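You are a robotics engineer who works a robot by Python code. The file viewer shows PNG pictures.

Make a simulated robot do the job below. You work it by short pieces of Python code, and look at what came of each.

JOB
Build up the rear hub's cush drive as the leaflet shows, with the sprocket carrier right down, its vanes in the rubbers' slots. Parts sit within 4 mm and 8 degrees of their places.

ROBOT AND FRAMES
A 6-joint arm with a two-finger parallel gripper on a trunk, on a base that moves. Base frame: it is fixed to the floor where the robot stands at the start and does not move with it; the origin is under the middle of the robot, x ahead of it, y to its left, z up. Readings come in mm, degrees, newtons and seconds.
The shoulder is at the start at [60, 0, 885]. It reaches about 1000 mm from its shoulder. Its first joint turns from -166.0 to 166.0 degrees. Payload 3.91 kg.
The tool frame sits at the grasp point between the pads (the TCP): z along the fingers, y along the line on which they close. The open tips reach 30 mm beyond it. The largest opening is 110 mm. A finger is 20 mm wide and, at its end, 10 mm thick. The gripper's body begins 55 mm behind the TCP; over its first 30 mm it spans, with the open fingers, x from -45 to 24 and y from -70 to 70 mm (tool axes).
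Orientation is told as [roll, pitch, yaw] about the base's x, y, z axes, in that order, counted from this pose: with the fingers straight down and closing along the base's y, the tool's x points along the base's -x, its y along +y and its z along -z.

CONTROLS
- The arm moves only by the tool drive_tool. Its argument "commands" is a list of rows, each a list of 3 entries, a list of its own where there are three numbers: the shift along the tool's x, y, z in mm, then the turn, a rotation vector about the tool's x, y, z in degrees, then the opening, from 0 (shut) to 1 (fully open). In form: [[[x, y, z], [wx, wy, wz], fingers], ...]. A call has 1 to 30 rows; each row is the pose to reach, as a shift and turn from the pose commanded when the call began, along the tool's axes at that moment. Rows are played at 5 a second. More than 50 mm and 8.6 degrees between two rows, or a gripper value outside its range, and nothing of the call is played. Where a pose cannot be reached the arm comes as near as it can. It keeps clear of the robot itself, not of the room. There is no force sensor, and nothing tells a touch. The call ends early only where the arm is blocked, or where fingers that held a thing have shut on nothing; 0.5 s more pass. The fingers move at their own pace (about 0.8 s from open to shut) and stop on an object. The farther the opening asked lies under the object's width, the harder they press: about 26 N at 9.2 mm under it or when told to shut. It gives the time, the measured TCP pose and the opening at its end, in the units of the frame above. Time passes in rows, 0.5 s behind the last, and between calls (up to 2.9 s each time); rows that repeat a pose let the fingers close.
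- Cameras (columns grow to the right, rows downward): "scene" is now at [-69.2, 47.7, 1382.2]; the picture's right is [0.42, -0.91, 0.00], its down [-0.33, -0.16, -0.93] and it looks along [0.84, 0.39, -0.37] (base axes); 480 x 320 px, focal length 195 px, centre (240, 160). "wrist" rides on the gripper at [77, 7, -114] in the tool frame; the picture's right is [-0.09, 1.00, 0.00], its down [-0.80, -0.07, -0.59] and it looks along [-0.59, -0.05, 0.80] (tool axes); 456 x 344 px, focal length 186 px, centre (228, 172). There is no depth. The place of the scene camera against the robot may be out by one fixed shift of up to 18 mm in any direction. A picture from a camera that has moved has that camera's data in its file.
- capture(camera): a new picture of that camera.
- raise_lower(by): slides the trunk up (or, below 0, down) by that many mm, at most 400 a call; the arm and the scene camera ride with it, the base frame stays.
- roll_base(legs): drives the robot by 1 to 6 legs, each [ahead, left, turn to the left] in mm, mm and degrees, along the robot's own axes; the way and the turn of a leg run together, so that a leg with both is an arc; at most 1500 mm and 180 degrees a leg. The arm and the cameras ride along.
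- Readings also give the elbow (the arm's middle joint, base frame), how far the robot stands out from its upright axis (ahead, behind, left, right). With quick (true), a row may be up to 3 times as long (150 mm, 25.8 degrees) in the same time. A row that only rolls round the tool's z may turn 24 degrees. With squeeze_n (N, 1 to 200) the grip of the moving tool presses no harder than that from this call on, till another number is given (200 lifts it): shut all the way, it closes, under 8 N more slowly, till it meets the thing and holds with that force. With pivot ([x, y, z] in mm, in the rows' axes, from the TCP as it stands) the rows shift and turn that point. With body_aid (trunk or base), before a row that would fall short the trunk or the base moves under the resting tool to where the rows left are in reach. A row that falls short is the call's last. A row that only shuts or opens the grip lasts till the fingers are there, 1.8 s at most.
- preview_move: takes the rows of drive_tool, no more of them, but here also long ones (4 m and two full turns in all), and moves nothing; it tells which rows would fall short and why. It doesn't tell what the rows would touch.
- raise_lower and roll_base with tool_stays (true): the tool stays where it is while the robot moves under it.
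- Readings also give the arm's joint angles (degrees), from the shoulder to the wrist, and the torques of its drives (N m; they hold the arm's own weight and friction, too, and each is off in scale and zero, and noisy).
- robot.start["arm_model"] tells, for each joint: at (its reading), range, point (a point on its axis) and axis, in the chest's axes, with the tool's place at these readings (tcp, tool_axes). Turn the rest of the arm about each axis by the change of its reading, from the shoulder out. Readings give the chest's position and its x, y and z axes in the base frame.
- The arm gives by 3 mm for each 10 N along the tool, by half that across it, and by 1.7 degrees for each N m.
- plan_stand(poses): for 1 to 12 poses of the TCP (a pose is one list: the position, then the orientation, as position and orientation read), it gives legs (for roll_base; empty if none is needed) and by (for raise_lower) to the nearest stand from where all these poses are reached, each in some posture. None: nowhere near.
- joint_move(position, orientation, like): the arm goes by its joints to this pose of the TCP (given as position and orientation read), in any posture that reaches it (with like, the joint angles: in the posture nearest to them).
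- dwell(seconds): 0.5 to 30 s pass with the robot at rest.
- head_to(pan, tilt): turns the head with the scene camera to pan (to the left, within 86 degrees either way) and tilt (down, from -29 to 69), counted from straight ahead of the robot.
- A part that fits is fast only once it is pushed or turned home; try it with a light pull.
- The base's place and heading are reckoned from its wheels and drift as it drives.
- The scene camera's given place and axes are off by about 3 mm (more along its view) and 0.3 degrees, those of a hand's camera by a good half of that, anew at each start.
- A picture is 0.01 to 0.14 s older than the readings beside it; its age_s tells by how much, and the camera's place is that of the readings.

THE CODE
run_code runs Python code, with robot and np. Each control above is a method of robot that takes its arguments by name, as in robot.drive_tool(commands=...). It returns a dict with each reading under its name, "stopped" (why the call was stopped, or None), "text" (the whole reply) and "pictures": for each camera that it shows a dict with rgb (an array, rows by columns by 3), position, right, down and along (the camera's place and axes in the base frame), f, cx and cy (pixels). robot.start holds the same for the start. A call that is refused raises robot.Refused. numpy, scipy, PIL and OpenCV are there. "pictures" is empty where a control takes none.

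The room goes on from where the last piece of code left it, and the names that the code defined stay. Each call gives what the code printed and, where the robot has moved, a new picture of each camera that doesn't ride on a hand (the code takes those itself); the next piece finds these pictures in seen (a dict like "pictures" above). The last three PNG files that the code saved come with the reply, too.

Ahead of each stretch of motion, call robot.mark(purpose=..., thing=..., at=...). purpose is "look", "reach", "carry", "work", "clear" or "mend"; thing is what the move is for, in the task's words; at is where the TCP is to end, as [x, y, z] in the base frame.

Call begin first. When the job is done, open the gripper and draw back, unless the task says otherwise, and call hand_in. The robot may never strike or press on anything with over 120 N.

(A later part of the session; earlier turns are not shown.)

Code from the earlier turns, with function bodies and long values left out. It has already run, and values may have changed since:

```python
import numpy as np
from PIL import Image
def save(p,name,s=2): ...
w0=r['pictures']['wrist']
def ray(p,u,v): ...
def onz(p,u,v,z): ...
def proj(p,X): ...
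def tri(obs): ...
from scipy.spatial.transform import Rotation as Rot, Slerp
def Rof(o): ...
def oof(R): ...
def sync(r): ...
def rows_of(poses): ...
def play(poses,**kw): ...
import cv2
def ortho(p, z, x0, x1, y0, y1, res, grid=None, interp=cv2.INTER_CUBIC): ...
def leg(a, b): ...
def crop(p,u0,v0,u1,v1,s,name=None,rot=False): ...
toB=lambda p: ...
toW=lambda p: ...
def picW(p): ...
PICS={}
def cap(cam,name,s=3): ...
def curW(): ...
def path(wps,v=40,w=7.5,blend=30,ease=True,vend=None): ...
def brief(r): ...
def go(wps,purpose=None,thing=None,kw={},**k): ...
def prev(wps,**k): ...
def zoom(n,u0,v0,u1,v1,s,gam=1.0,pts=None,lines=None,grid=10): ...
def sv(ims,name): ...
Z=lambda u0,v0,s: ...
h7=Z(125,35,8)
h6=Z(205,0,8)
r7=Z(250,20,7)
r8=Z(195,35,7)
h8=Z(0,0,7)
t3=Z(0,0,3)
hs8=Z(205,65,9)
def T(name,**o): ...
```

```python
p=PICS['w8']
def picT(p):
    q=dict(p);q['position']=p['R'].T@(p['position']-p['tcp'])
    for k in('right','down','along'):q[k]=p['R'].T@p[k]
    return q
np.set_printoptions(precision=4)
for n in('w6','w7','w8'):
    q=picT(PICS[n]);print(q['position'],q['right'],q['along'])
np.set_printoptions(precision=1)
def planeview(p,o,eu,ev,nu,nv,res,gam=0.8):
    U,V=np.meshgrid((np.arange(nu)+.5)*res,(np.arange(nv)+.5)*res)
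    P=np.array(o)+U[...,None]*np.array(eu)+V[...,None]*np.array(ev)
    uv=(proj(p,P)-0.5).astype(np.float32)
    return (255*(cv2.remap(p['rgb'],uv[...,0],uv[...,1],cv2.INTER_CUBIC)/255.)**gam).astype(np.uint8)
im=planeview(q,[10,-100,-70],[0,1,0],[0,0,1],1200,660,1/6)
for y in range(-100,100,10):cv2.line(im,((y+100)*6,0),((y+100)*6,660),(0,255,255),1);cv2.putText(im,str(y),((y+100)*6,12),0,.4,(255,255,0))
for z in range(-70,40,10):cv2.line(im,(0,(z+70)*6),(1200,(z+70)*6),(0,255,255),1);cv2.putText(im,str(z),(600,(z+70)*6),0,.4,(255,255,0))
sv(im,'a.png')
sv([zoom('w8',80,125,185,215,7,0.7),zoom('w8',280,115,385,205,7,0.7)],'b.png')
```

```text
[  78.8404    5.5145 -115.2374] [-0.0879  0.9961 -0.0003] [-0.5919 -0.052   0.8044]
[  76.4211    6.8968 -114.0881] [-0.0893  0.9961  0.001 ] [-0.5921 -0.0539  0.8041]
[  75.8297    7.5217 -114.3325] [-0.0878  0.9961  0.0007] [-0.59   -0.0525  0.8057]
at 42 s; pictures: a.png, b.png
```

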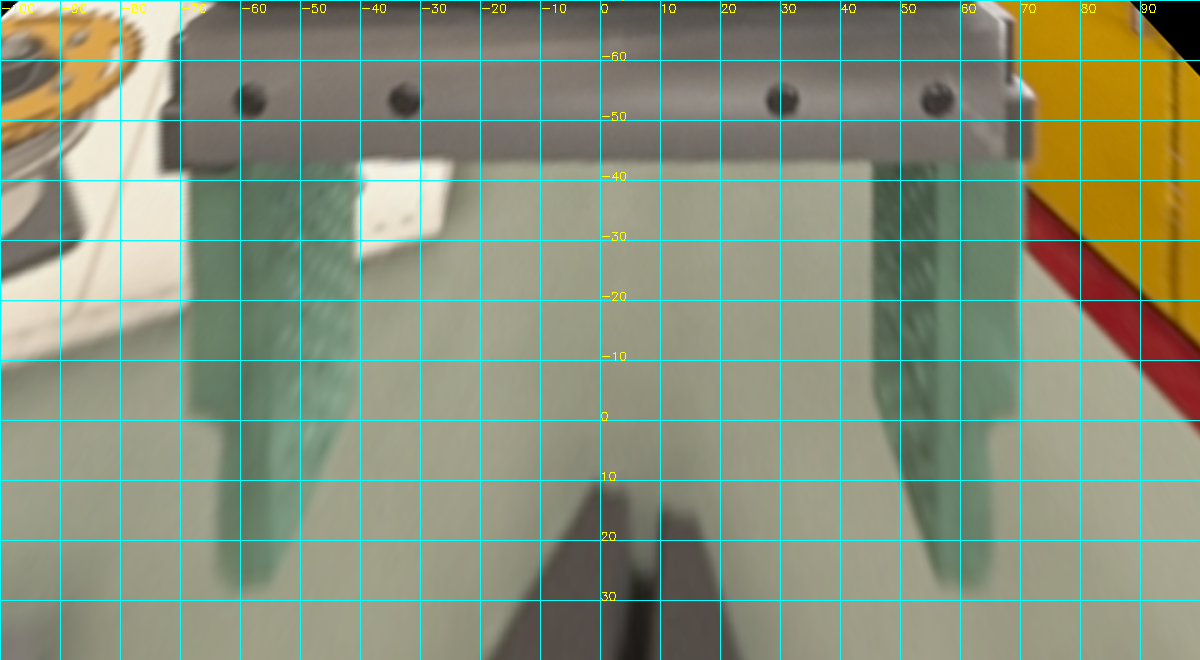

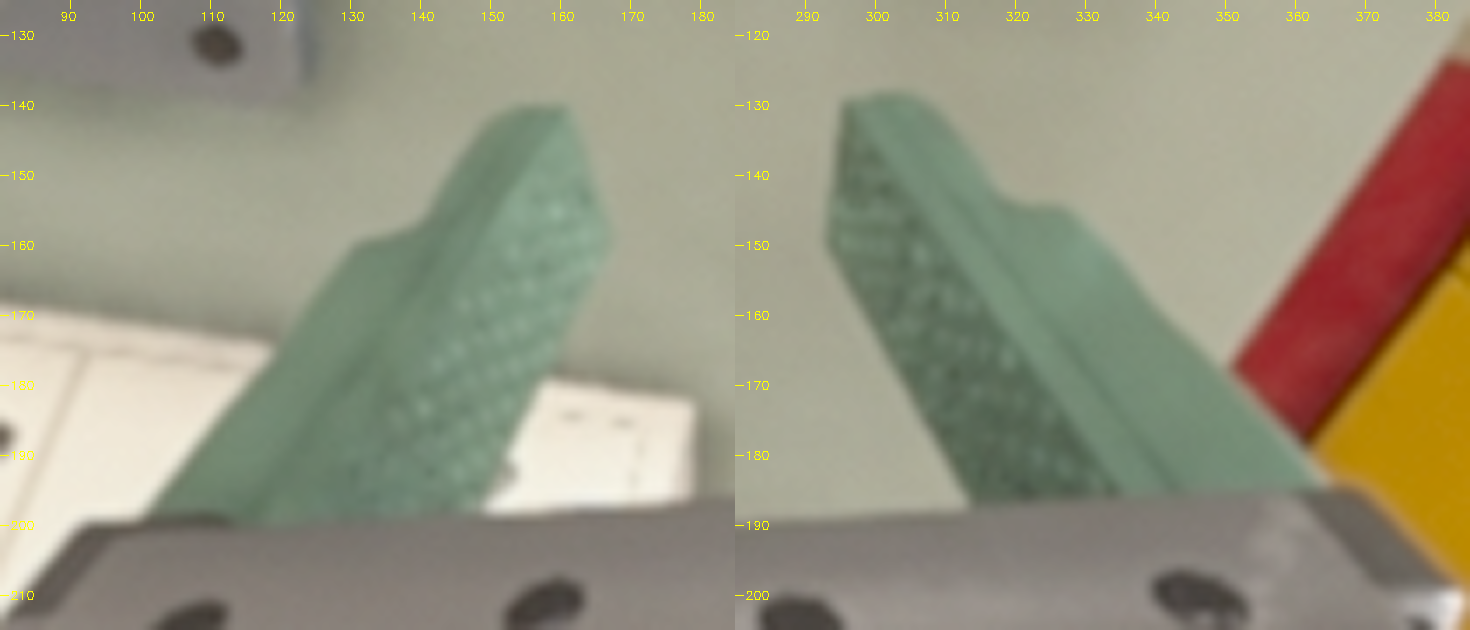

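```python
from scipy.optimize import least_squares
from scipy.spatial import ConvexHull
from scipy import ndimage as ndi
CM=np.array([77.1,6.8,-114.4])
cr=np.mean([np.stack([picT(PICS[n])[k] for k in('right','down','along')],1) for n in('w6','w7','w8')]+[Rof(robot.start['orientation']).T@np.stack([w0[k] for k in('right','down','along')],1)]*2,0)
CR=Rot.from_matrix(cr).as_matrix()
def toolpose(p):
    C=np.stack([p[k] for k in('right','down','along')],1);R=Rot.from_matrix(C@CR.T).as_matrix()
    return p['position']-R@CM,R
def corr(p,m,e=np.zeros(6)):
    t,R=toolpose(p);t=t+e[:3];R=Rot.from_rotvec(e[3:],degrees=True).as_matrix()@R
    C=R@Rot.from_rotvec(m[3:6],degrees=True).as_matrix()@CR
    q=dict(p);q.update(position=t+R@(CM+m[:3]),right=C[:,0],down=C[:,1],along=C[:,2],tcp=t,R=R,f=p['f']*(1+m[6]/100));return q
def rz(a): return Rot.from_euler('z',a,degrees=True).as_matrix()
def rub_parts(sh):
    ri,ro,d,s,c,h,hw=sh
    t36=np.radians(36);yi=ri*np.tan(t36)-d/np.cos(t36);ao=t36-np.arcsin(d/ro)
    def ring(s,z):
        a=np.linspace(np.arcsin(s/ro),ao,7)
        return np.array([[ri,s,z]]+[[ro*np.cos(x),ro*np.sin(x),z] for x in a]+[[ri,yi,z]])
    b=np.vstack([ring(s,0),ring(s,h-c*1.3),ring(s+c,h)])
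    web=np.array([[x,y,z] for x in(ri,ro-0.2) for y in(-s-3,s+3) for z in(0,hw)])
    return [b,b*[1,-1,1],web],ring(s+c,h),ring(s,0)
def rub_tf(P,pose,sh):  # pose: x,y of the grip centre, yaw of outward direction, z of the underside
    return (P-[(sh[0]+sh[1])/2,0,0])@rz(pose[2]).T+[pose[0],pose[1],pose[3]]
def sd_union(pts,hulls):
    out=[]
    for uv in hulls:
        eq=ConvexHull(uv).equations;out.append((pts@eq[:,:2].T+eq[:,2]).max(1))
    return np.min(out,0)
def dark_contour(p,seed,thr=None,ch=1,step=1):
    g=p['rgb'][...,ch].astype(float);u,v=int(seed[0]),int(seed[1])
    m=ndi.gaussian_filter(g,0.6)<(thr or 85);lab,_=ndi.label(m);l=lab[v,u];assert l>0
    cs,_=cv2.findContours((lab==l).astype(np.uint8),cv2.RETR_EXTERNAL,cv2.CHAIN_APPROX_NONE)
    c=max(cs,key=len)[:,0].astype(float);cs_=ndi.gaussian_filter1d(c,1.5,axis=0,mode='wrap')
    t=np.roll(cs_,-1,0)-np.roll(cs_,1,0);n=np.stack([-t[:,1],t[:,0]],1);n/=np.linalg.norm(n,axis=1)[:,None]+1e-9
    ss=np.arange(-2.5,2.6,0.1);Q=cs_[:,None]+n[:,None]*ss[None,:,None]
    I=ndi.map_coordinates(g,[Q[...,1],Q[...,0]],order=3);D=np.abs(ndi.gaussian_filter1d(I,3,axis=1,order=1,mode='nearest'))
    return (cs_+n*ss[D.argmax(1)][:,None]+0.5)[::step]
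RC=[('w7',0,dark_contour(PICS['w7'],r7(440,680))),('w8',0,dark_contour(PICS['w8'],r8(170,660))),
    ('w7',1,dark_contour(PICS['w7'],r7(1030,300))),('w8',1,dark_contour(PICS['w8'],r8(940,340))),
    ('w6',2,dark_contour(PICS['w6'],t3(1305,230))),('w6',3,dark_contour(PICS['w6'],t3(1125,305)))]
# hub observations: (pic, kind, index, uv); rib k at th+72k, k=0 towards the robot
HO=[('w7','pent',0,h7(438,500)),('w7','pent',1,h7(305,630)),('w7','pent',4,h7(620,608)),('w7','pent',3,h7(600,790)),
    ('w6','pent',1,h6(383,215)),('w6','pent',4,h6(757,138)),('w6','pent',2,h6(445,428)),
    ('w7','rim',0,h7(387,266)),('w7','rim',1,h7(97,588)),('w7','rim',4,h7(808,534)),('w7','rim',3,h7(722,912)),
    ('w6','rim',1,h6(160,175)),('w6','rim',2,h6(340,595)),('w6','rim',3,h6(762,527)),('w8','rim',4,h8(180,430)),('w8','rim',3,h8(235,992)),
    ('w7','axle',0,h7(384,838)),('w6','axle',0,h6(633,462)),
    ('w7','plate',0,h7(115,214)),('w7','plate',3,h7(827,152)),('w8','plate',2,h8(777,920))]
for k,uv in zip(range(3,-6,-1),[(93,392),(173,271),(307,193),(469,179),(632,230),(767,336),(853,470),(887,614),(871,747)]):HO.append(('w7','hole',k,h7(*uv)))
for k,uv in zip(range(-2,-8,-1),[(146,70),(367,360),(484,612),(507,807),(458,943),(351,1022)]):HO.append(('w8','hole',k,h8(*uv)))
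for k,uv in zip((4,5,6),[(88,100),(95,293),(146,447)]):HO.append(('w6','hole',k,h6(*uv)))
def hubpt(h,kind,k):
    cx,cy,zt,th,rp,rr,za,rh,zh,thh,ra,zp,thp=h
    r,a,z={'pent':(rp,th+72*k,zt),'rim':(rr,th+72*k,zt),'axle':(0,0,za),'hole':(rh,thh+20*k,zh),'plate':(ra,thp+90*k,zp)}[kind]
    return np.array([cx+r*np.cos(np.radians(a)),cy+r*np.sin(np.radians(a)),z])
FO=[([10,-55,30],(80+568/7,125+106/7)),([-10,-55,30],(80+614/7,125+240/7)),([10,55,30],(280+(843-735)/7,115+102/7)),([-10,55,30],(280+(824-735)/7,115+243/7))]
names=['w6','w7','w8']
x0=np.r_[np.zeros(7),[492,-18,894,178,33,69,963,82,874.6,170,106,811,224],[29,66,4,3.5,2,25,4],801,[530,227,204,449,346,225,760,355,240,780,255,100],np.zeros(18)]
def unpack(x): return x[:7],x[7:20],x[20:27],x[27],x[28:40].reshape(4,3),x[40:].reshape(-1,6)
def res(x,use=(0,1)):
    m,h,sh,zt,rp,E=unpack(x);C={n:corr(PICS[n],m,E[i]) for i,n in enumerate(names)}
    out=[m[:3]/1.5,m[3:6]/0.2,m[6:]/0.3,(E[:,:3]/0.4).ravel(),(E[:,3:]/0.1).ravel(),(x[28:40]-x0[28:40])/1000]
    for n,kind,k,uv in HO: out.append((proj(C[n],hubpt(h,kind,k))-uv)/(0.2 if kind in('hole','plate') else 0.5))
    for n,i,c in RC:
        if i in use: out.append(sd_union(c,[proj(C[n],rub_tf(P,[*rp[i],zt],sh)) for P in rub_parts(sh)[0]])/0.8)
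    q=C['w8']
    for X,uv in FO: out.append((proj(q,q['tcp']+q['R']@np.array(X))-uv)/1.0)
    return np.concatenate(out)
sol=least_squares(res,x0,loss='soft_l1',diff_step=None);m,h,sh,zt,rp,E=unpack(sol.x)
np.set_printoptions(precision=2)
sg=np.sqrt(np.diag(np.linalg.inv(sol.jac.T@sol.jac)))
print(m,h,sh,zt,rp,E,sep='\n');print('sig',sg[:34]);print(np.sqrt(np.mean(sol.fun**2)))
C={n:corr(PICS[n],m,E[i]) for i,n in enumerate(names)}
print([(n,kind,k,np.round(proj(C[n],hubpt(h,kind,k))-uv,1).tolist()) for n,kind,k,uv in HO]);print(sol.fun[-8:])
def rub_lines(pose,sh):
    _,top,bot=rub_parts(sh);L=[]
    for P,c in((top,(0,255,0)),(bot,(255,0,0))):
        for sgn in(1,-1): L.append((rub_tf(np.vstack([P,P[:1]])*[1,sgn,1],pose,sh),c))
    return L
sv(zoom(C['w8'],195,35,385,155,7,0.55,lines=rub_lines([*rp[0],zt],sh)+rub_lines([*rp[1],zt],sh)),'a.png')
def circ(c,r,z):a=np.radians(np.arange(0,361,5));return np.stack([c[0]+r*np.cos(a),c[1]+r*np.sin(a),z+0*a],1)
def hub_lines(h,dz=0,c=(0,255,0)):
    L=[(circ(h,h[5],h[2]+dz),c),(np.array([hubpt(h,'pent',k) for k in range(6)])+[0,0,dz],c)]
    return L+[(np.array([hubpt(h,'pent',k),hubpt(h,'rim',k)])+[0,0,dz],c) for k in range(5)]
sv(zoom(C['w8'],0,0,130,160,7,1.0,lines=hub_lines(h)+hub_lines(h,-15,(255,0,0))),'b.png')
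sv(zoom(C['w7'],125,35,250,170,8,1.5,lines=hub_lines(h)+[circ(h,10,h[2]),circ(h,10,h[6]-3)]),'c.png')
```

```text
[-1.24 -0.06  2.72  0.03 -0.02  0.05  0.08]
[494.25 -18.53 888.64 178.93  32.52  69.91 958.58  81.56 872.73 169.06
 106.22 808.72 223.89]
[28.56 67.8   3.78  4.72 -0.   25.67  4.52]
800.3112045335266
[[530.99 225.93 204.68]
 [447.68 340.62 227.47]
 [760.   355.   240.  ]
 [780.   255.   100.  ]]
[[ 0.14 -0.17  0.03 -0.05 -0.04 -0.01]
 [ 0.03  0.63  0.08  0.03 -0.    0.02]
 [-0.14 -0.26 -0.09 -0.01  0.04 -0.05]]
sig [0.79 0.59 1.15 0.12 0.11 0.14 0.22 1.05 0.73 1.5  0.28 0.35 0.35 1.57
 0.25 1.49 0.15 0.36 1.72 0.19 1.71 1.47 1.01 0.53 0.83 1.17 1.49 2.02
 1.04 0.85 0.36 0.9  1.22 0.29]
0.34959417079124305
[('w7', 'pent', 0, [-0.5, 0.1]), ('w7', 'pent', 1, [-0.4, 0.6]), ('w7', 'pent', 4, [0.2, 0.4]), ('w7', 'pent', 3, [-1.0, 0.2]), ('w6', 'pent', 1, [-0.9, -0.3]), ('w6', 'pent', 4, [-0.2, -0.0]), ('w6', 'pent', 2, [0.4, -0.2]), ('w7', 'rim', 0, [-0.6, 0.3]), ('w7', 'rim', 1, [0.2, 0.1]), ('w7', 'rim', 4, [-0.6, 0.0]), ('w7', 'rim', 3, [-0.8, 0.2]), ('w6', 'rim', 1, [-0.4, -0.2]), ('w6', 'rim', 2, [0.2, 0.5]), ('w6', 'rim', 3, [-1.4, 0.4]), ('w8', 'rim', 4, [0.8, -1.7]), ('w8', 'rim', 3, [-0.3, -0.1]), ('w7', 'axle', 0, [0.5, -0.1]), ('w6', 'axle', 0, [0.4, 0.1]), ('w7', 'plate', 0, [-0.0, -0.0]), ('w7', 'plate', 3, [0.1, -0.1]), ('w8', 'plate', 2, [-0.1, -0.1]), ('w7', 'hole', 3, [-0.0, 0.0]), ('w7', 'hole', 2, [0.2, -0.1]), ('w7', 'hole', 1, [-0.0, 0.0]), ('w7', 'hole', 0, [0.1, -0.1]), ('w7', 'hole', -1, [0.0, -0.0]), ('w7', 'hole', -2, [-0.0, -0.2]), ('w7', 'hole', -3, [0.1, 0.1]), ('w7', 'hole', -4, [0.1, 0.1]), ('w7', 'hole', -5, [0.0, -0.0]), ('w8', 'hole', -2, [-0.2, 0.1]), ('w8', 'hole', -3, [0.1, 0.1]), ('w8', 'hole', -4, [-0.0, -0.0]), ('w8', 'hole',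 -5, [0.1, -0.0]), ('w8', 'hole', -6, [0.0, -0.1]), ('w8', 'hole', -7, [0.0, -0.0]), ('w6', 'hole', 4, [0.0, 0.1]), ('w6', 'hole', 5, [-0.1, 0.1]), ('w6', 'hole', 6, [0.2, -0.1])]
[ 0.62 -0.3   0.68  0.59 -0.47 -0.67 -0.6   0.75]
at 42 s; pictures: a.png, b.png, c.png
```

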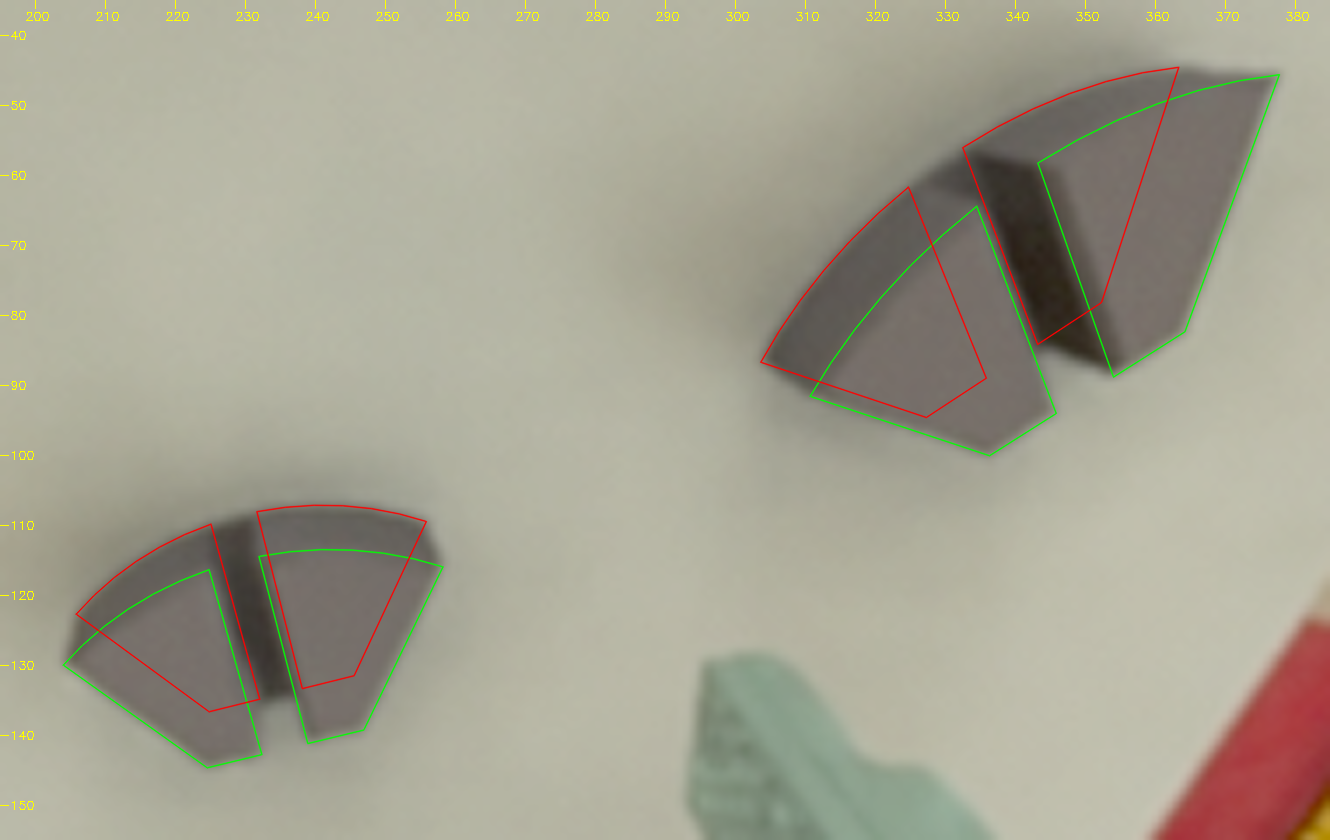

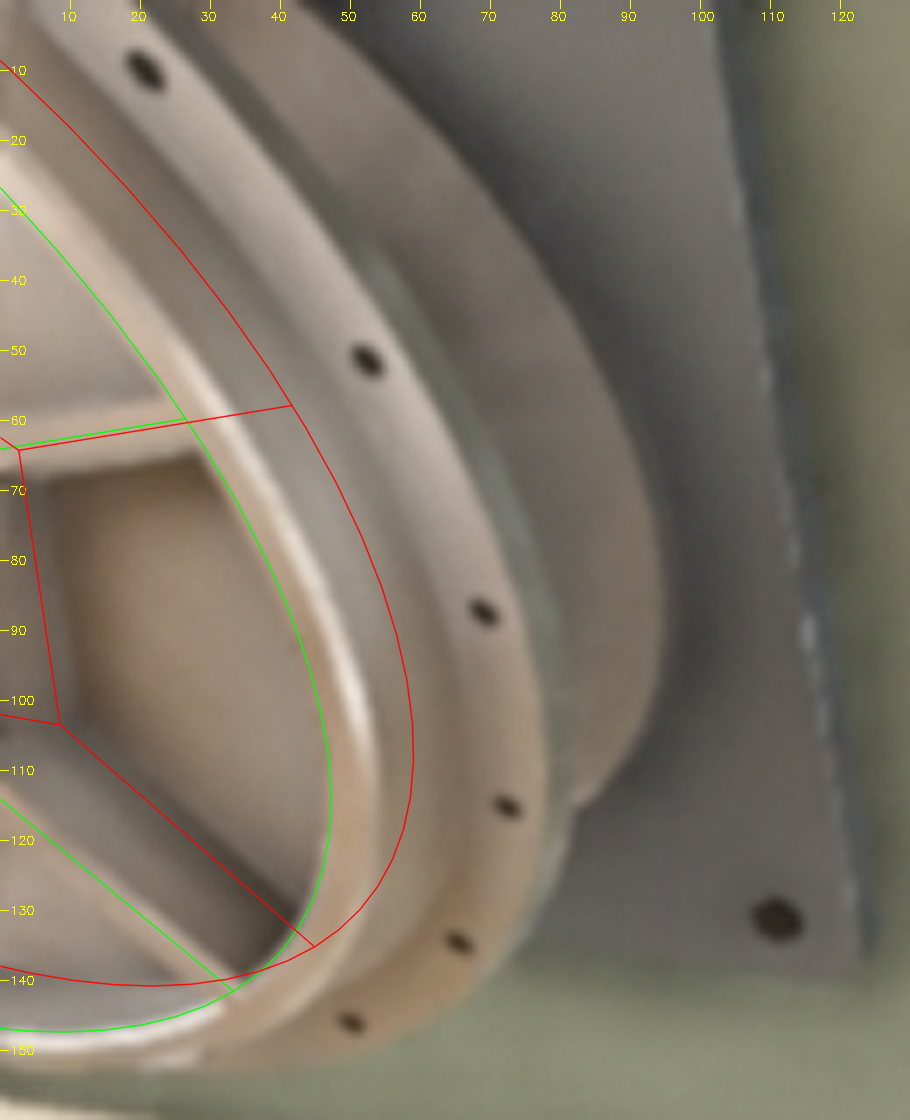

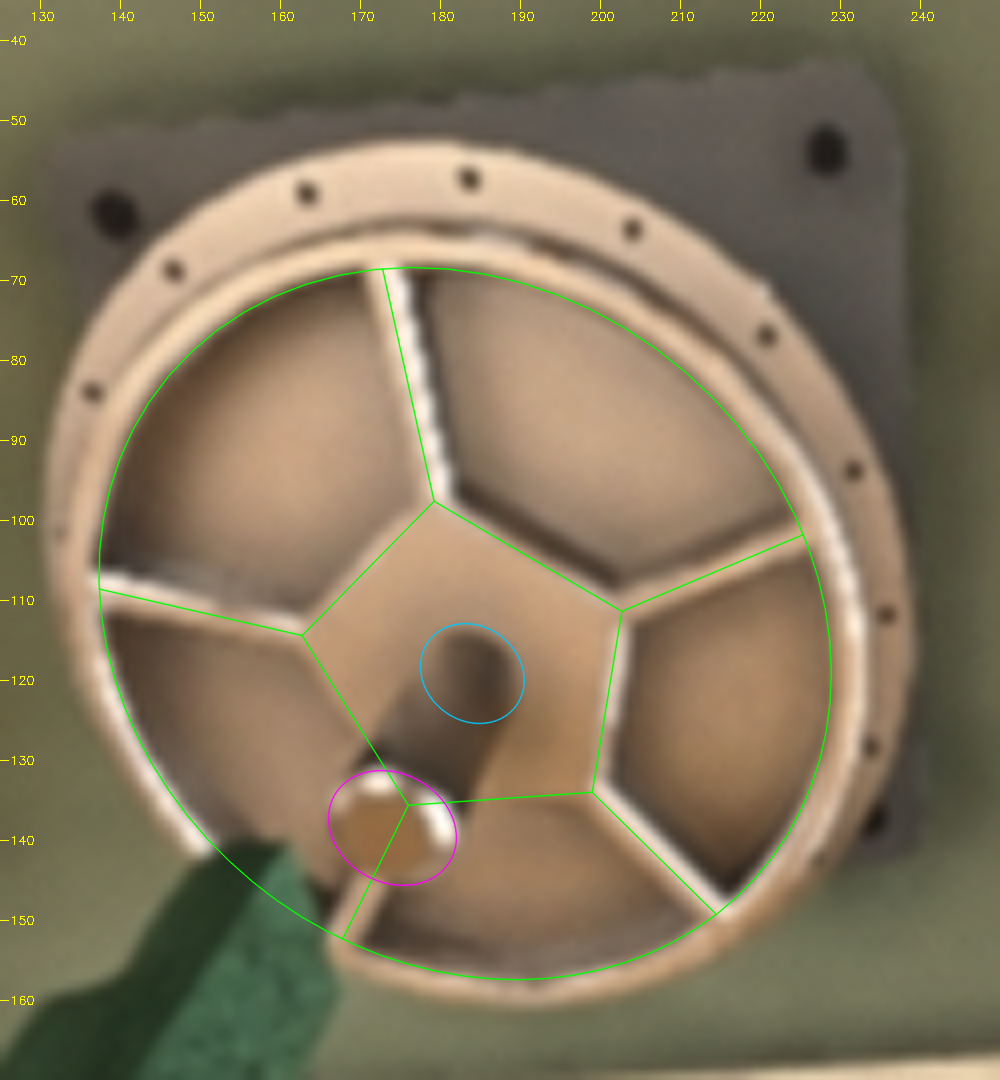

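```python
M=m.copy();HUB=h.copy();SH=sh.copy();ZT=zt;RP={0:rp[0].copy(),1:rp[1].copy()}
def fit_rub(obs,xy,z=None,yaws=range(0,360,30),freez=False):
    z=ZT if z is None else z;parts=rub_parts(SH)[0]
    f=lambda x:np.concatenate([sd_union(c,[proj(q,rub_tf(P,[*x[:3],x[3] if freez else z],SH)) for P in parts]) for q,c in obs])
    out=sorted([least_squares(f,[*xy,a]+([z] if freez else []),loss='soft_l1',f_scale=0.4) for a in yaws],key=lambda s:s.cost)
    print([(s.x.round(1).tolist(),round(s.cost,1)) for s in out[:1]+out[len(out)//2:len(out)//2+1]],'rms',np.sqrt(np.mean(out[0].fun**2)).round(2));return out[0].x
q6=C['w6'];q5=corr(PICS['w5'],M)
RP[2]=fit_rub([(q6,RC[4][2])],onz(q6,*t3(1305,240),815)[:2])
RP[3]=fit_rub([(q6,RC[5][2])],onz(q6,*t3(1125,318),815)[:2])
RP[4]=fit_rub([(q5,dark_contour(q5,t3(783,497)))],onz(q5,*t3(780,510),815)[:2])
sv([zoom(q6,355,55,456,130,8,0.55,lines=rub_lines([*RP[2],ZT],SH)+rub_lines([*RP[3],ZT],SH)),zoom(q5,240,145,300,195,10,0.55,lines=rub_lines([*RP[4],ZT],SH))],'a.png')
a=T('leaf BR',w5=t3(828,415),w6=t3(495,326),w7=t3(317,529));b=T('leaf BL',w7=t3(829,496),w8=t3(538,548),w6=t3(1031,242))
c=T('leaf cross',w5=t3(1279,421),w6=t3(857,451));
n_=np.cross(b-a,c-a);n_/=np.linalg.norm(n_);print(n_)
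for nm,uv in(('s5',t3(611,213)),('s8',t3(911,215))):
    o,d=ray(PICS[nm],*uv);print(o+d*((a-o)@n_)/(d@n_))
```

```text
[([691.5, 350.3, 136.2], np.float64(0.6)), ([690.4, 349.4, -35.3], np.float64(25.4))] rms 0.13
[([742.9, 247.7, 92.7], np.float64(1.1)), ([741.2, 250.1, 253.7], np.float64(20.4))] rms 0.19
[([730.9, -342.6, 220.5], np.float64(1.0)), ([731.9, -345.3, 49.5], np.float64(13.0))] rms 0.21
leaf BR [ 646.24 -266.93  809.44] [[-0.0, -0.4], [-0.3, 0.6], [0.5, -0.1]]
leaf BL [655.26 152.68 805.38] [[0.6, -0.1], [-0.3, -0.4], [-0.4, 0.4]]
leaf cross [709.45   7.04 934.04] [[0.5, 0.3], [-0.2, -0.4]]
[ 0.91 -0.02 -0.41]
[ 776.84  154.21 1075.19]
[ 766.84 -255.72 1076.53]
at 42 s; pictures: a.png
```

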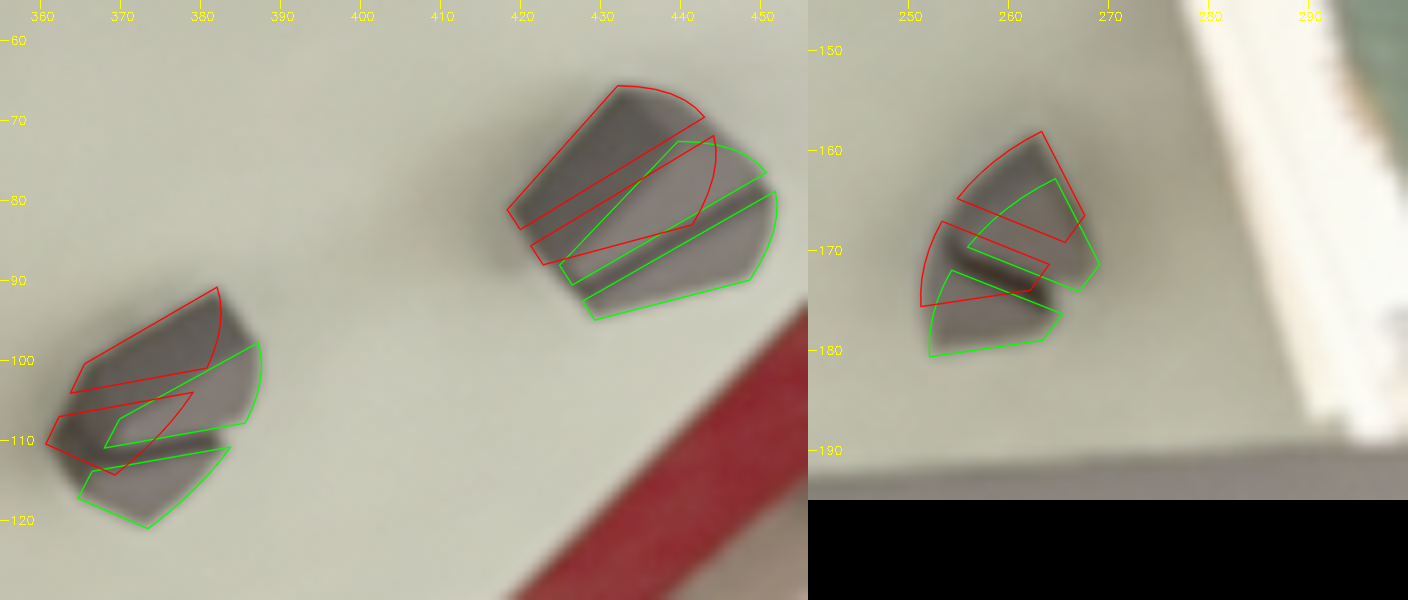

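```python
def wrap(a): return (a+180)%360-180
def look_rub(i,name):
    cap('wrist',name,2);q=corr(PICS[name],M)
    seed=proj(q,rub_tf(np.array([[50,18.,25],[50,-18,25]]),[*RP[i],ZT],SH));seed=seed[np.argmin(seed[:,1])]
    c=dark_contour(q,seed,thr=72)
    # drop points on the fingers
    wd=PICS[name]['width']/2
    fing=[proj(q,q['tcp']+np.array([[x,s*y,z] for x in(-10,10) for y,z in((wd,31),(wd+10,31),(wd+15,0),(wd+15,-55),(wd,-55))])@q['R'].T) for s in(1,-1)]
    c=c[(sd_union(c,fing)>2.5)&(c[:,1]<184)]
    x=fit_rub([(q,c)],RP[i][:2],yaws=[RP[i][2]]);fit_rub([(q,c)],RP[i][:2],yaws=[RP[i][2]],freez=True)
    print('was',RP[i],'tcp',q['tcp'],oof(q['R']))
    sv(zoom(q,160,90,300,205,7,0.6,lines=rub_lines([*x,ZT],SH)),'a.png');RC.append((name,i,c));return x
ps=wrap(RP[0][2]+90)
go([([*RP[0][:2],885],[0,0,ps],66/110)],'reach','first rubber')
x=look_rub(0,'w9')
```

```text
t 44.5 W [531.56 226.47 883.  ] [ -0.4  -0.1 -65.3] width 66.2 q [-32.7, 34.2, 0.0, 77.4, -0.1, 68.7, 98.4] tq [0.78, -19.9, 0.22, -8.68, -0.67, -0.25, -0.18] None
[([529.4, 225.9, 204.6], np.float64(3.7)), ([529.4, 225.9, 204.6], np.float64(3.7))] rms 0.22
[([529.3, 226.4, 204.5, 801.5], np.float64(2.0)), ([529.3, 226.4, 204.5, 801.5], np.float64(2.0))] rms 0.16
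was [530.99 225.93 204.68] tcp [530.24 227.24 883.6 ] [ -0.38  -0.19 -65.38]
at 45 s; pictures: scene, w9.png, a.png
```

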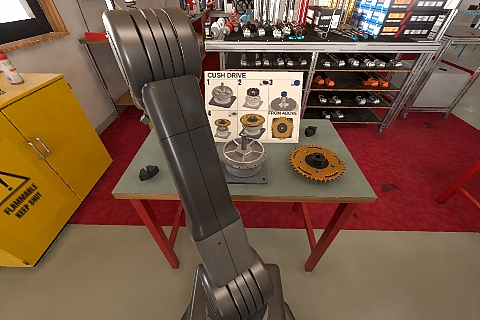

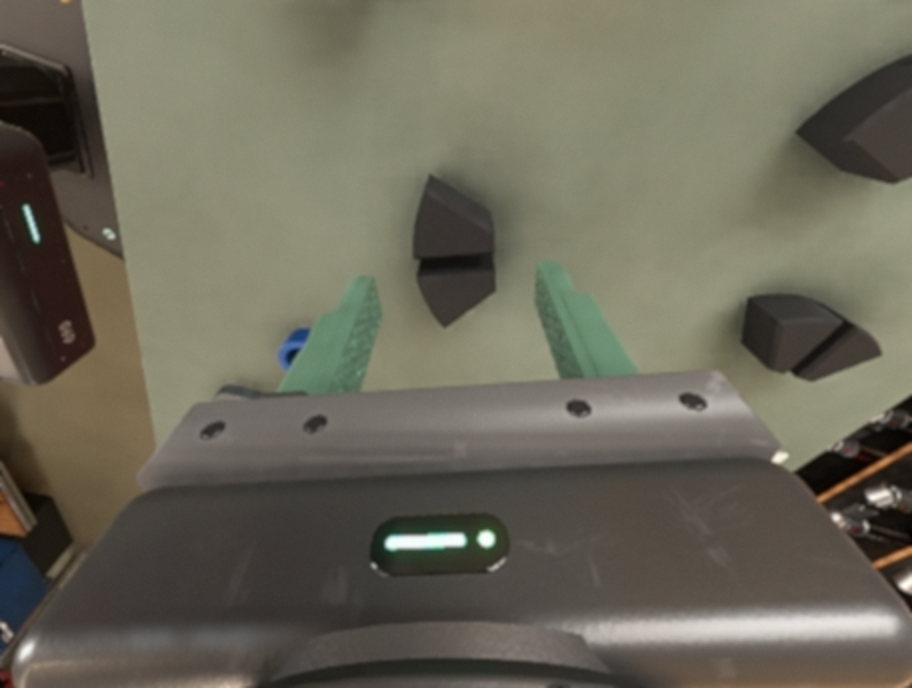

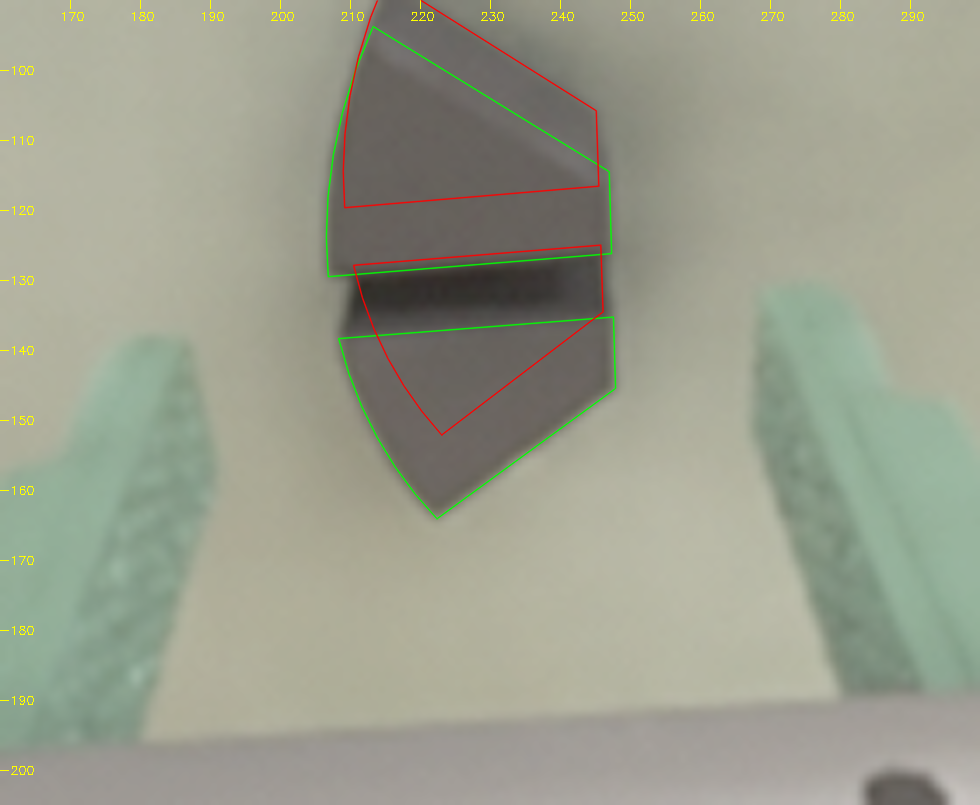

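```python
def stretch(n,lo,hi):
    q=dict(PICS[n] if isinstance(n,str) else n);q['rgb']=np.clip((q['rgb'].astype(float)-lo)/(hi-lo)*255,0,255).astype(np.uint8);return q
sv([zoom(stretch('w9',0,110),195,80,260,170,10),zoom(stretch('w9',0,110),365,135,445,200,10)],'b.png')
r9=Z(160,90,7)
RC.append(('w9',3,dark_contour(PICS['w9'],(400,162),thr=72)))
c=dark_contour(PICS['w9'],(440,70),thr=72);RC.append(('w9',2,c[c[:,0]<452]))
names=['w6','w7','w8','w9']
def segd(uv,a,b):
    d=(b-a)/np.linalg.norm(b-a);return d[0]*(uv[1]-a[1])-d[1]*(uv[0]-a[0])
def res2(x):
    m,h,sh,zt,rp,E=unpack(x[:-1]);bias=x[-1];C={n:corr(PICS[n],m,E[i]) for i,n in enumerate(names)}
    out=[m[:3]/1.5,m[3:6]/0.2,m[6:]/0.3,(E[:,:3]/0.5).ravel(),(E[:,3:]/0.1).ravel(),[bias/0.3]]
    for n,kind,k,uv in HO: out.append((proj(C[n],hubpt(h,kind,k))-uv)/(0.2 if kind in('hole','plate') else 0.7))
    for n,i,c in RC: out.append((sd_union(c,[proj(C[n],rub_tf(P,[*rp[i],zt],sh)) for P in rub_parts(sh)[0]])+bias)/0.6)
    top=rub_parts(sh)[1]
    u=proj(C['w9'],rub_tf(top*[1,-1,1],[*rp[0],zt],sh));out.append([segd(r9(400,66),u[-2],u[-1])/0.15,segd(r9(580,172),u[-2],u[-1])/0.15])
    u=proj(C['w8'],rub_tf(top,[*rp[1],zt],sh));out.append((u[-2]-r8(825,399))/0.5)
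    u=proj(C['w8'],rub_tf(top*[1,-1,1],[*rp[1],zt],sh));out.append((u[1]-r8(1058,172))/0.5)
    q=C['w8']
    for X,uv in FO: out.append((proj(q,q['tcp']+q['R']@np.array(X))-uv)/1.5)
    return np.concatenate(out)
xx=np.r_[sol.x,np.zeros(6),0];xx[34:37]=RP[2];xx[37:40]=RP[3];xx[24]=1.5
sol2=least_squares(res2,xx,loss='soft_l1');m,h,sh,zt,rp,E=unpack(sol2.x[:-1])
sg=np.sqrt(np.diag(np.linalg.inv(sol2.jac.T@sol2.jac)))
print(m,h,sh,zt,rp,E,sol2.x[-1],sep='\n');print('sig',sg[:34]);print(np.sqrt(np.mean(sol2.fun**2)))
C={n:corr(PICS[n],m,E[i]) for i,n in enumerate(names)}
sv([zoom(stretch(C['w9'],0,110),195,80,260,170,10,lines=rub_lines([*rp[0],zt],sh)),zoom(stretch(C['w9'],0,110),365,135,445,200,10,lines=rub_lines([*rp[3],zt],sh))],'c.png')
```

```text
[-0.51  0.75  1.95  0.02 -0.02 -0.01  0.03]
[493.3  -17.71 889.36 178.95  32.49  69.89 959.23  81.59 873.52 169.08
 106.3  809.37 223.91]
[28.28 67.87  3.58  4.51  0.   26.88  5.6 ]
800.8629105789166
[[529.72 226.88 204.81]
 [446.42 341.42 227.75]
 [688.74 349.37 136.15]
 [740.29 247.33  91.86]]
[[ 0.39 -0.09 -0.04 -0.14 -0.02 -0.01]
 [-0.18  0.52  0.24  0.04  0.01  0.  ]
 [-0.31 -0.21  0.11  0.06  0.05 -0.05]
 [-0.12 -0.29 -0.33 -0.04  0.02  0.03]]
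0.2695982706021647
sig [0.65 0.63 1.31 0.09 0.1  0.14 0.2  0.75 0.64 1.44 0.34 0.43 0.4  1.75
 0.17 1.38 0.15 0.29 1.53 0.18 0.71 0.7  0.43 0.18 0.5  0.32 1.08 1.49
 0.56 0.61 0.22 0.7  0.84 0.23]
0.7618073366948411
at 45 s; pictures: b.png, c.png
```

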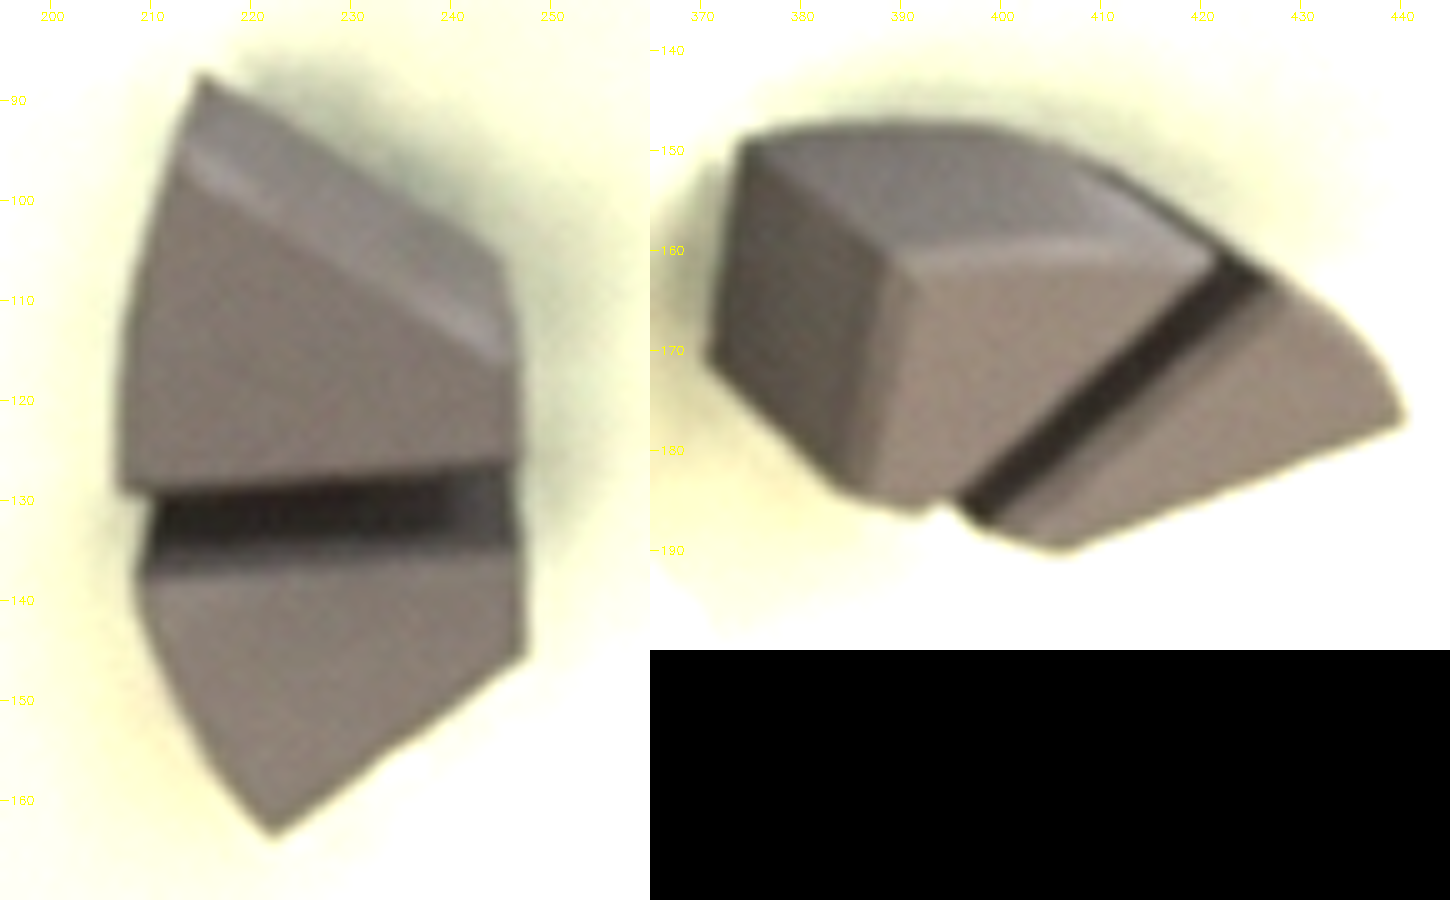

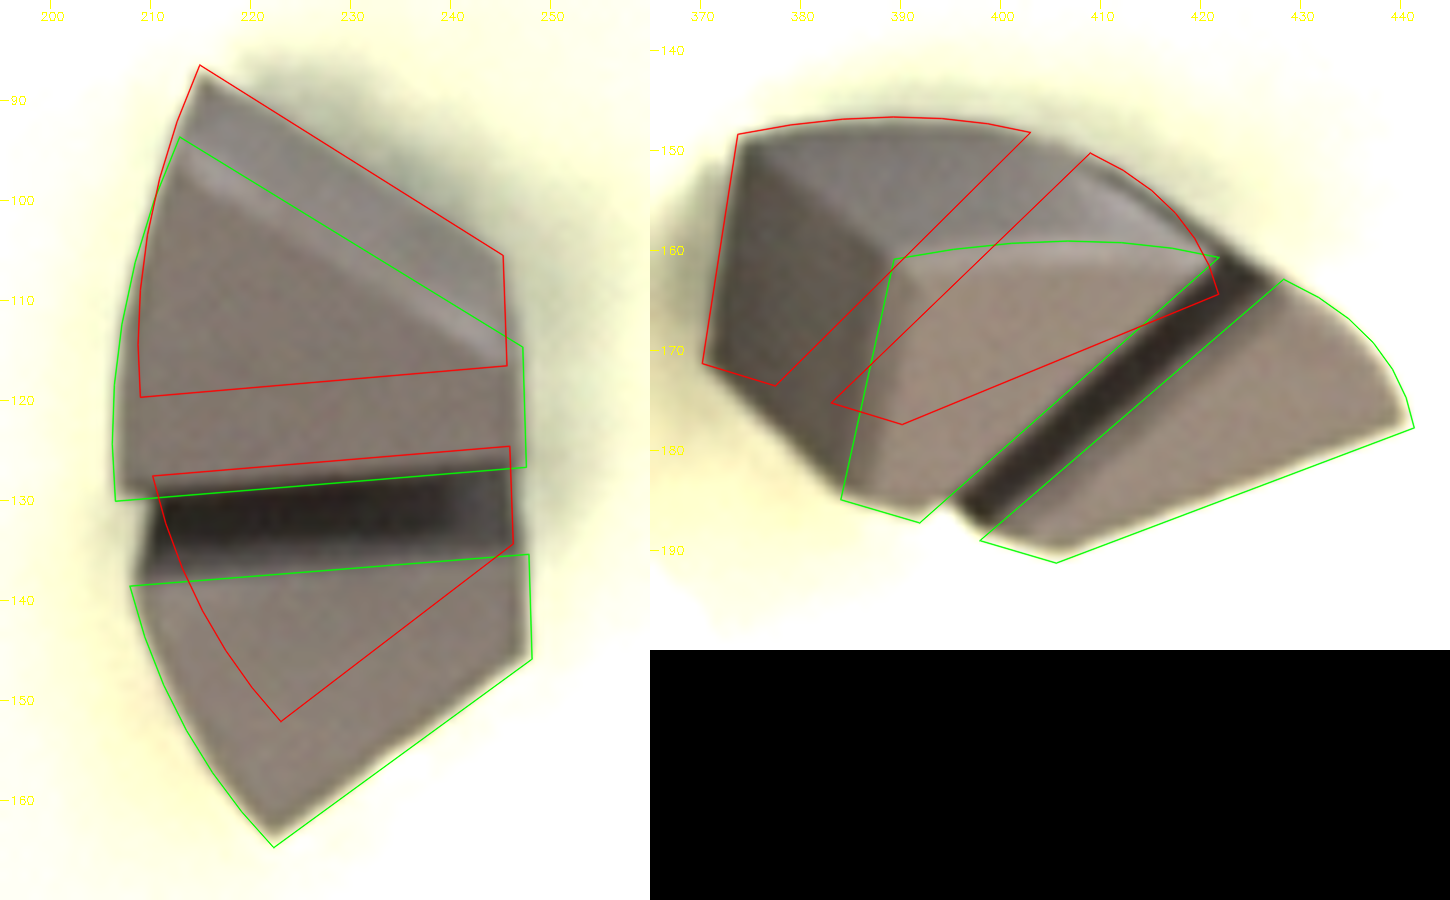

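```python
CH=[3.0]
def rub_parts(sh):
    ri,ro,d,s,c,h,hw=sh;t36=np.radians(36)
    def ring(c,z):
        yi=(ri+c)*np.tan(t36)-(d+c)/np.cos(t36);a=np.linspace(np.arcsin((s+c)/(ro-c)),t36-np.arcsin((d+c)/(ro-c)),7)
        return np.array([[ri+c,s+c,z]]+[[(ro-c)*np.cos(x),(ro-c)*np.sin(x),z] for x in a]+[[ri+c,yi,z]])
    b=np.vstack([ring(0,0),ring(0,h-CH[0]),ring(c,h)])
    web=np.array([[x,y,z] for x in(ri,ro-0.4) for y in(-s-3,s+3) for z in(0,hw)])
    return [b,b*[1,-1,1],web],ring(c,h),ring(0,0),ring(0,h-CH[0])
rD=lambda x,y:(365+(x-650)/10,135+y/10)
def res3(x):
    CH[0]=x[-1];m,h,sh,zt,rp,E=unpack(x[:-2]);q=corr(PICS['w9'],m,E[3]);_,top,_,mid=rub_parts(sh);o=[]
    for P,uvs in((top,[rD(917,310),rD(880,480)]),(mid,[rD(882,280),rD(845,460)])):
        u=proj(q,rub_tf(P,[*rp[3],zt],sh));o+=[segd(uv,u[-2],u[-1])/0.2 for uv in uvs]
    u=proj(q,rub_tf(mid*[1,-1,1],[*rp[0],zt],sh));o+=[segd((218,97.3),u[-2],u[-1])/0.2,segd((241,111.2),u[-2],u[-1])/0.2]
    return np.r_[res2(x[:-1]),o]
xx=np.r_[sol2.x,3.0];xx[24]=1.5;xx[25]=28
sol3=least_squares(res3,xx,loss='soft_l1');m,h,sh,zt,rp,E=unpack(sol3.x[:-2]);CH[0]=sol3.x[-1]
print(m,h,sh,zt,rp,E,sol3.x[-2:],sep='\n');print(np.sqrt(np.mean(sol3.fun**2)),sol3.fun[-6:])
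C={n:corr(PICS[n],m,E[i]) for i,n in enumerate(names)}
sv([zoom(stretch(C['w9'],0,110),195,80,260,170,10,lines=rub_lines([*rp[0],zt],sh)[:0] if 0 else []),],'c.png') if 0 else None
def rub_lines(pose,sh):
    _,top,bot,_=rub_parts(sh);L=[]
    for P,c in((top,(0,255,0)),(bot,(255,0,0))):
        for sgn in(1,-1): L.append((rub_tf(np.vstack([P,P[:1]])*[1,sgn,1],pose,sh),c))
    return L
def pocket(h,k,z,ri=27,ro=69.3,d=2):
    t36=np.radians(36);yi=ri*np.tan(t36)-d/np.cos(t36);ao=t36-np.arcsin(d/ro)
    P=np.array([[ri,-yi,0]]+[[ro*np.cos(a),ro*np.sin(a),0] for a in np.linspace(-ao,ao,15)]+[[ri,yi,0],[ri,-yi,0]])
    return P@rz(h[3]+36+72*k).T+[h[0],h[1],z]
sv([zoom(stretch(C['w9'],0,110),365,135,445,200,8,lines=rub_lines([*rp[3],zt],sh)),zoom(C['w8'],0,40,80,160,9,1.0,lines=[(pocket(h,k,891.5),(0,255,0)) for k in(2,3,4)]+[(pocket(h,3,873.5),(255,0,0))])],'c.png')
sv(zoom(C['w6'],205,0,345,95,9,1.3,lines=[(pocket(h,k,891.5),(0,255,0)) for k in range(5)]+[(pocket(h,k,873.5),(255,0,0)) for k in range(5)]),'a.png')
```

```text
[-0.7   0.36  2.04 -0.03 -0.03 -0.    0.05]
[493.64 -17.95 889.1  178.96  32.5   69.94 959.06  81.63 873.2  169.1
 106.34 808.95 223.91]
[27.81 67.85  3.22  4.37  2.01 28.9   6.33]
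800.6429790787267
[[530.03 226.75 204.8 ]
 [446.68 341.33 227.68]
 [689.74 349.61 136.21]
 [741.25 247.21  91.99]]
[[ 0.34 -0.18 -0.07 -0.14 -0.03 -0.06]
 [-0.17  0.55  0.16  0.01  0.01  0.01]
 [-0.33 -0.15  0.05  0.03  0.05 -0.04]
 [ 0.16 -0.06 -0.13  0.01 -0.06  0.04]]
[0.39 2.18]
0.35556295651692205 [-1.41 -2.56  1.26  0.21  3.8   2.97]
at 45 s; pictures: c.png, a.png
```

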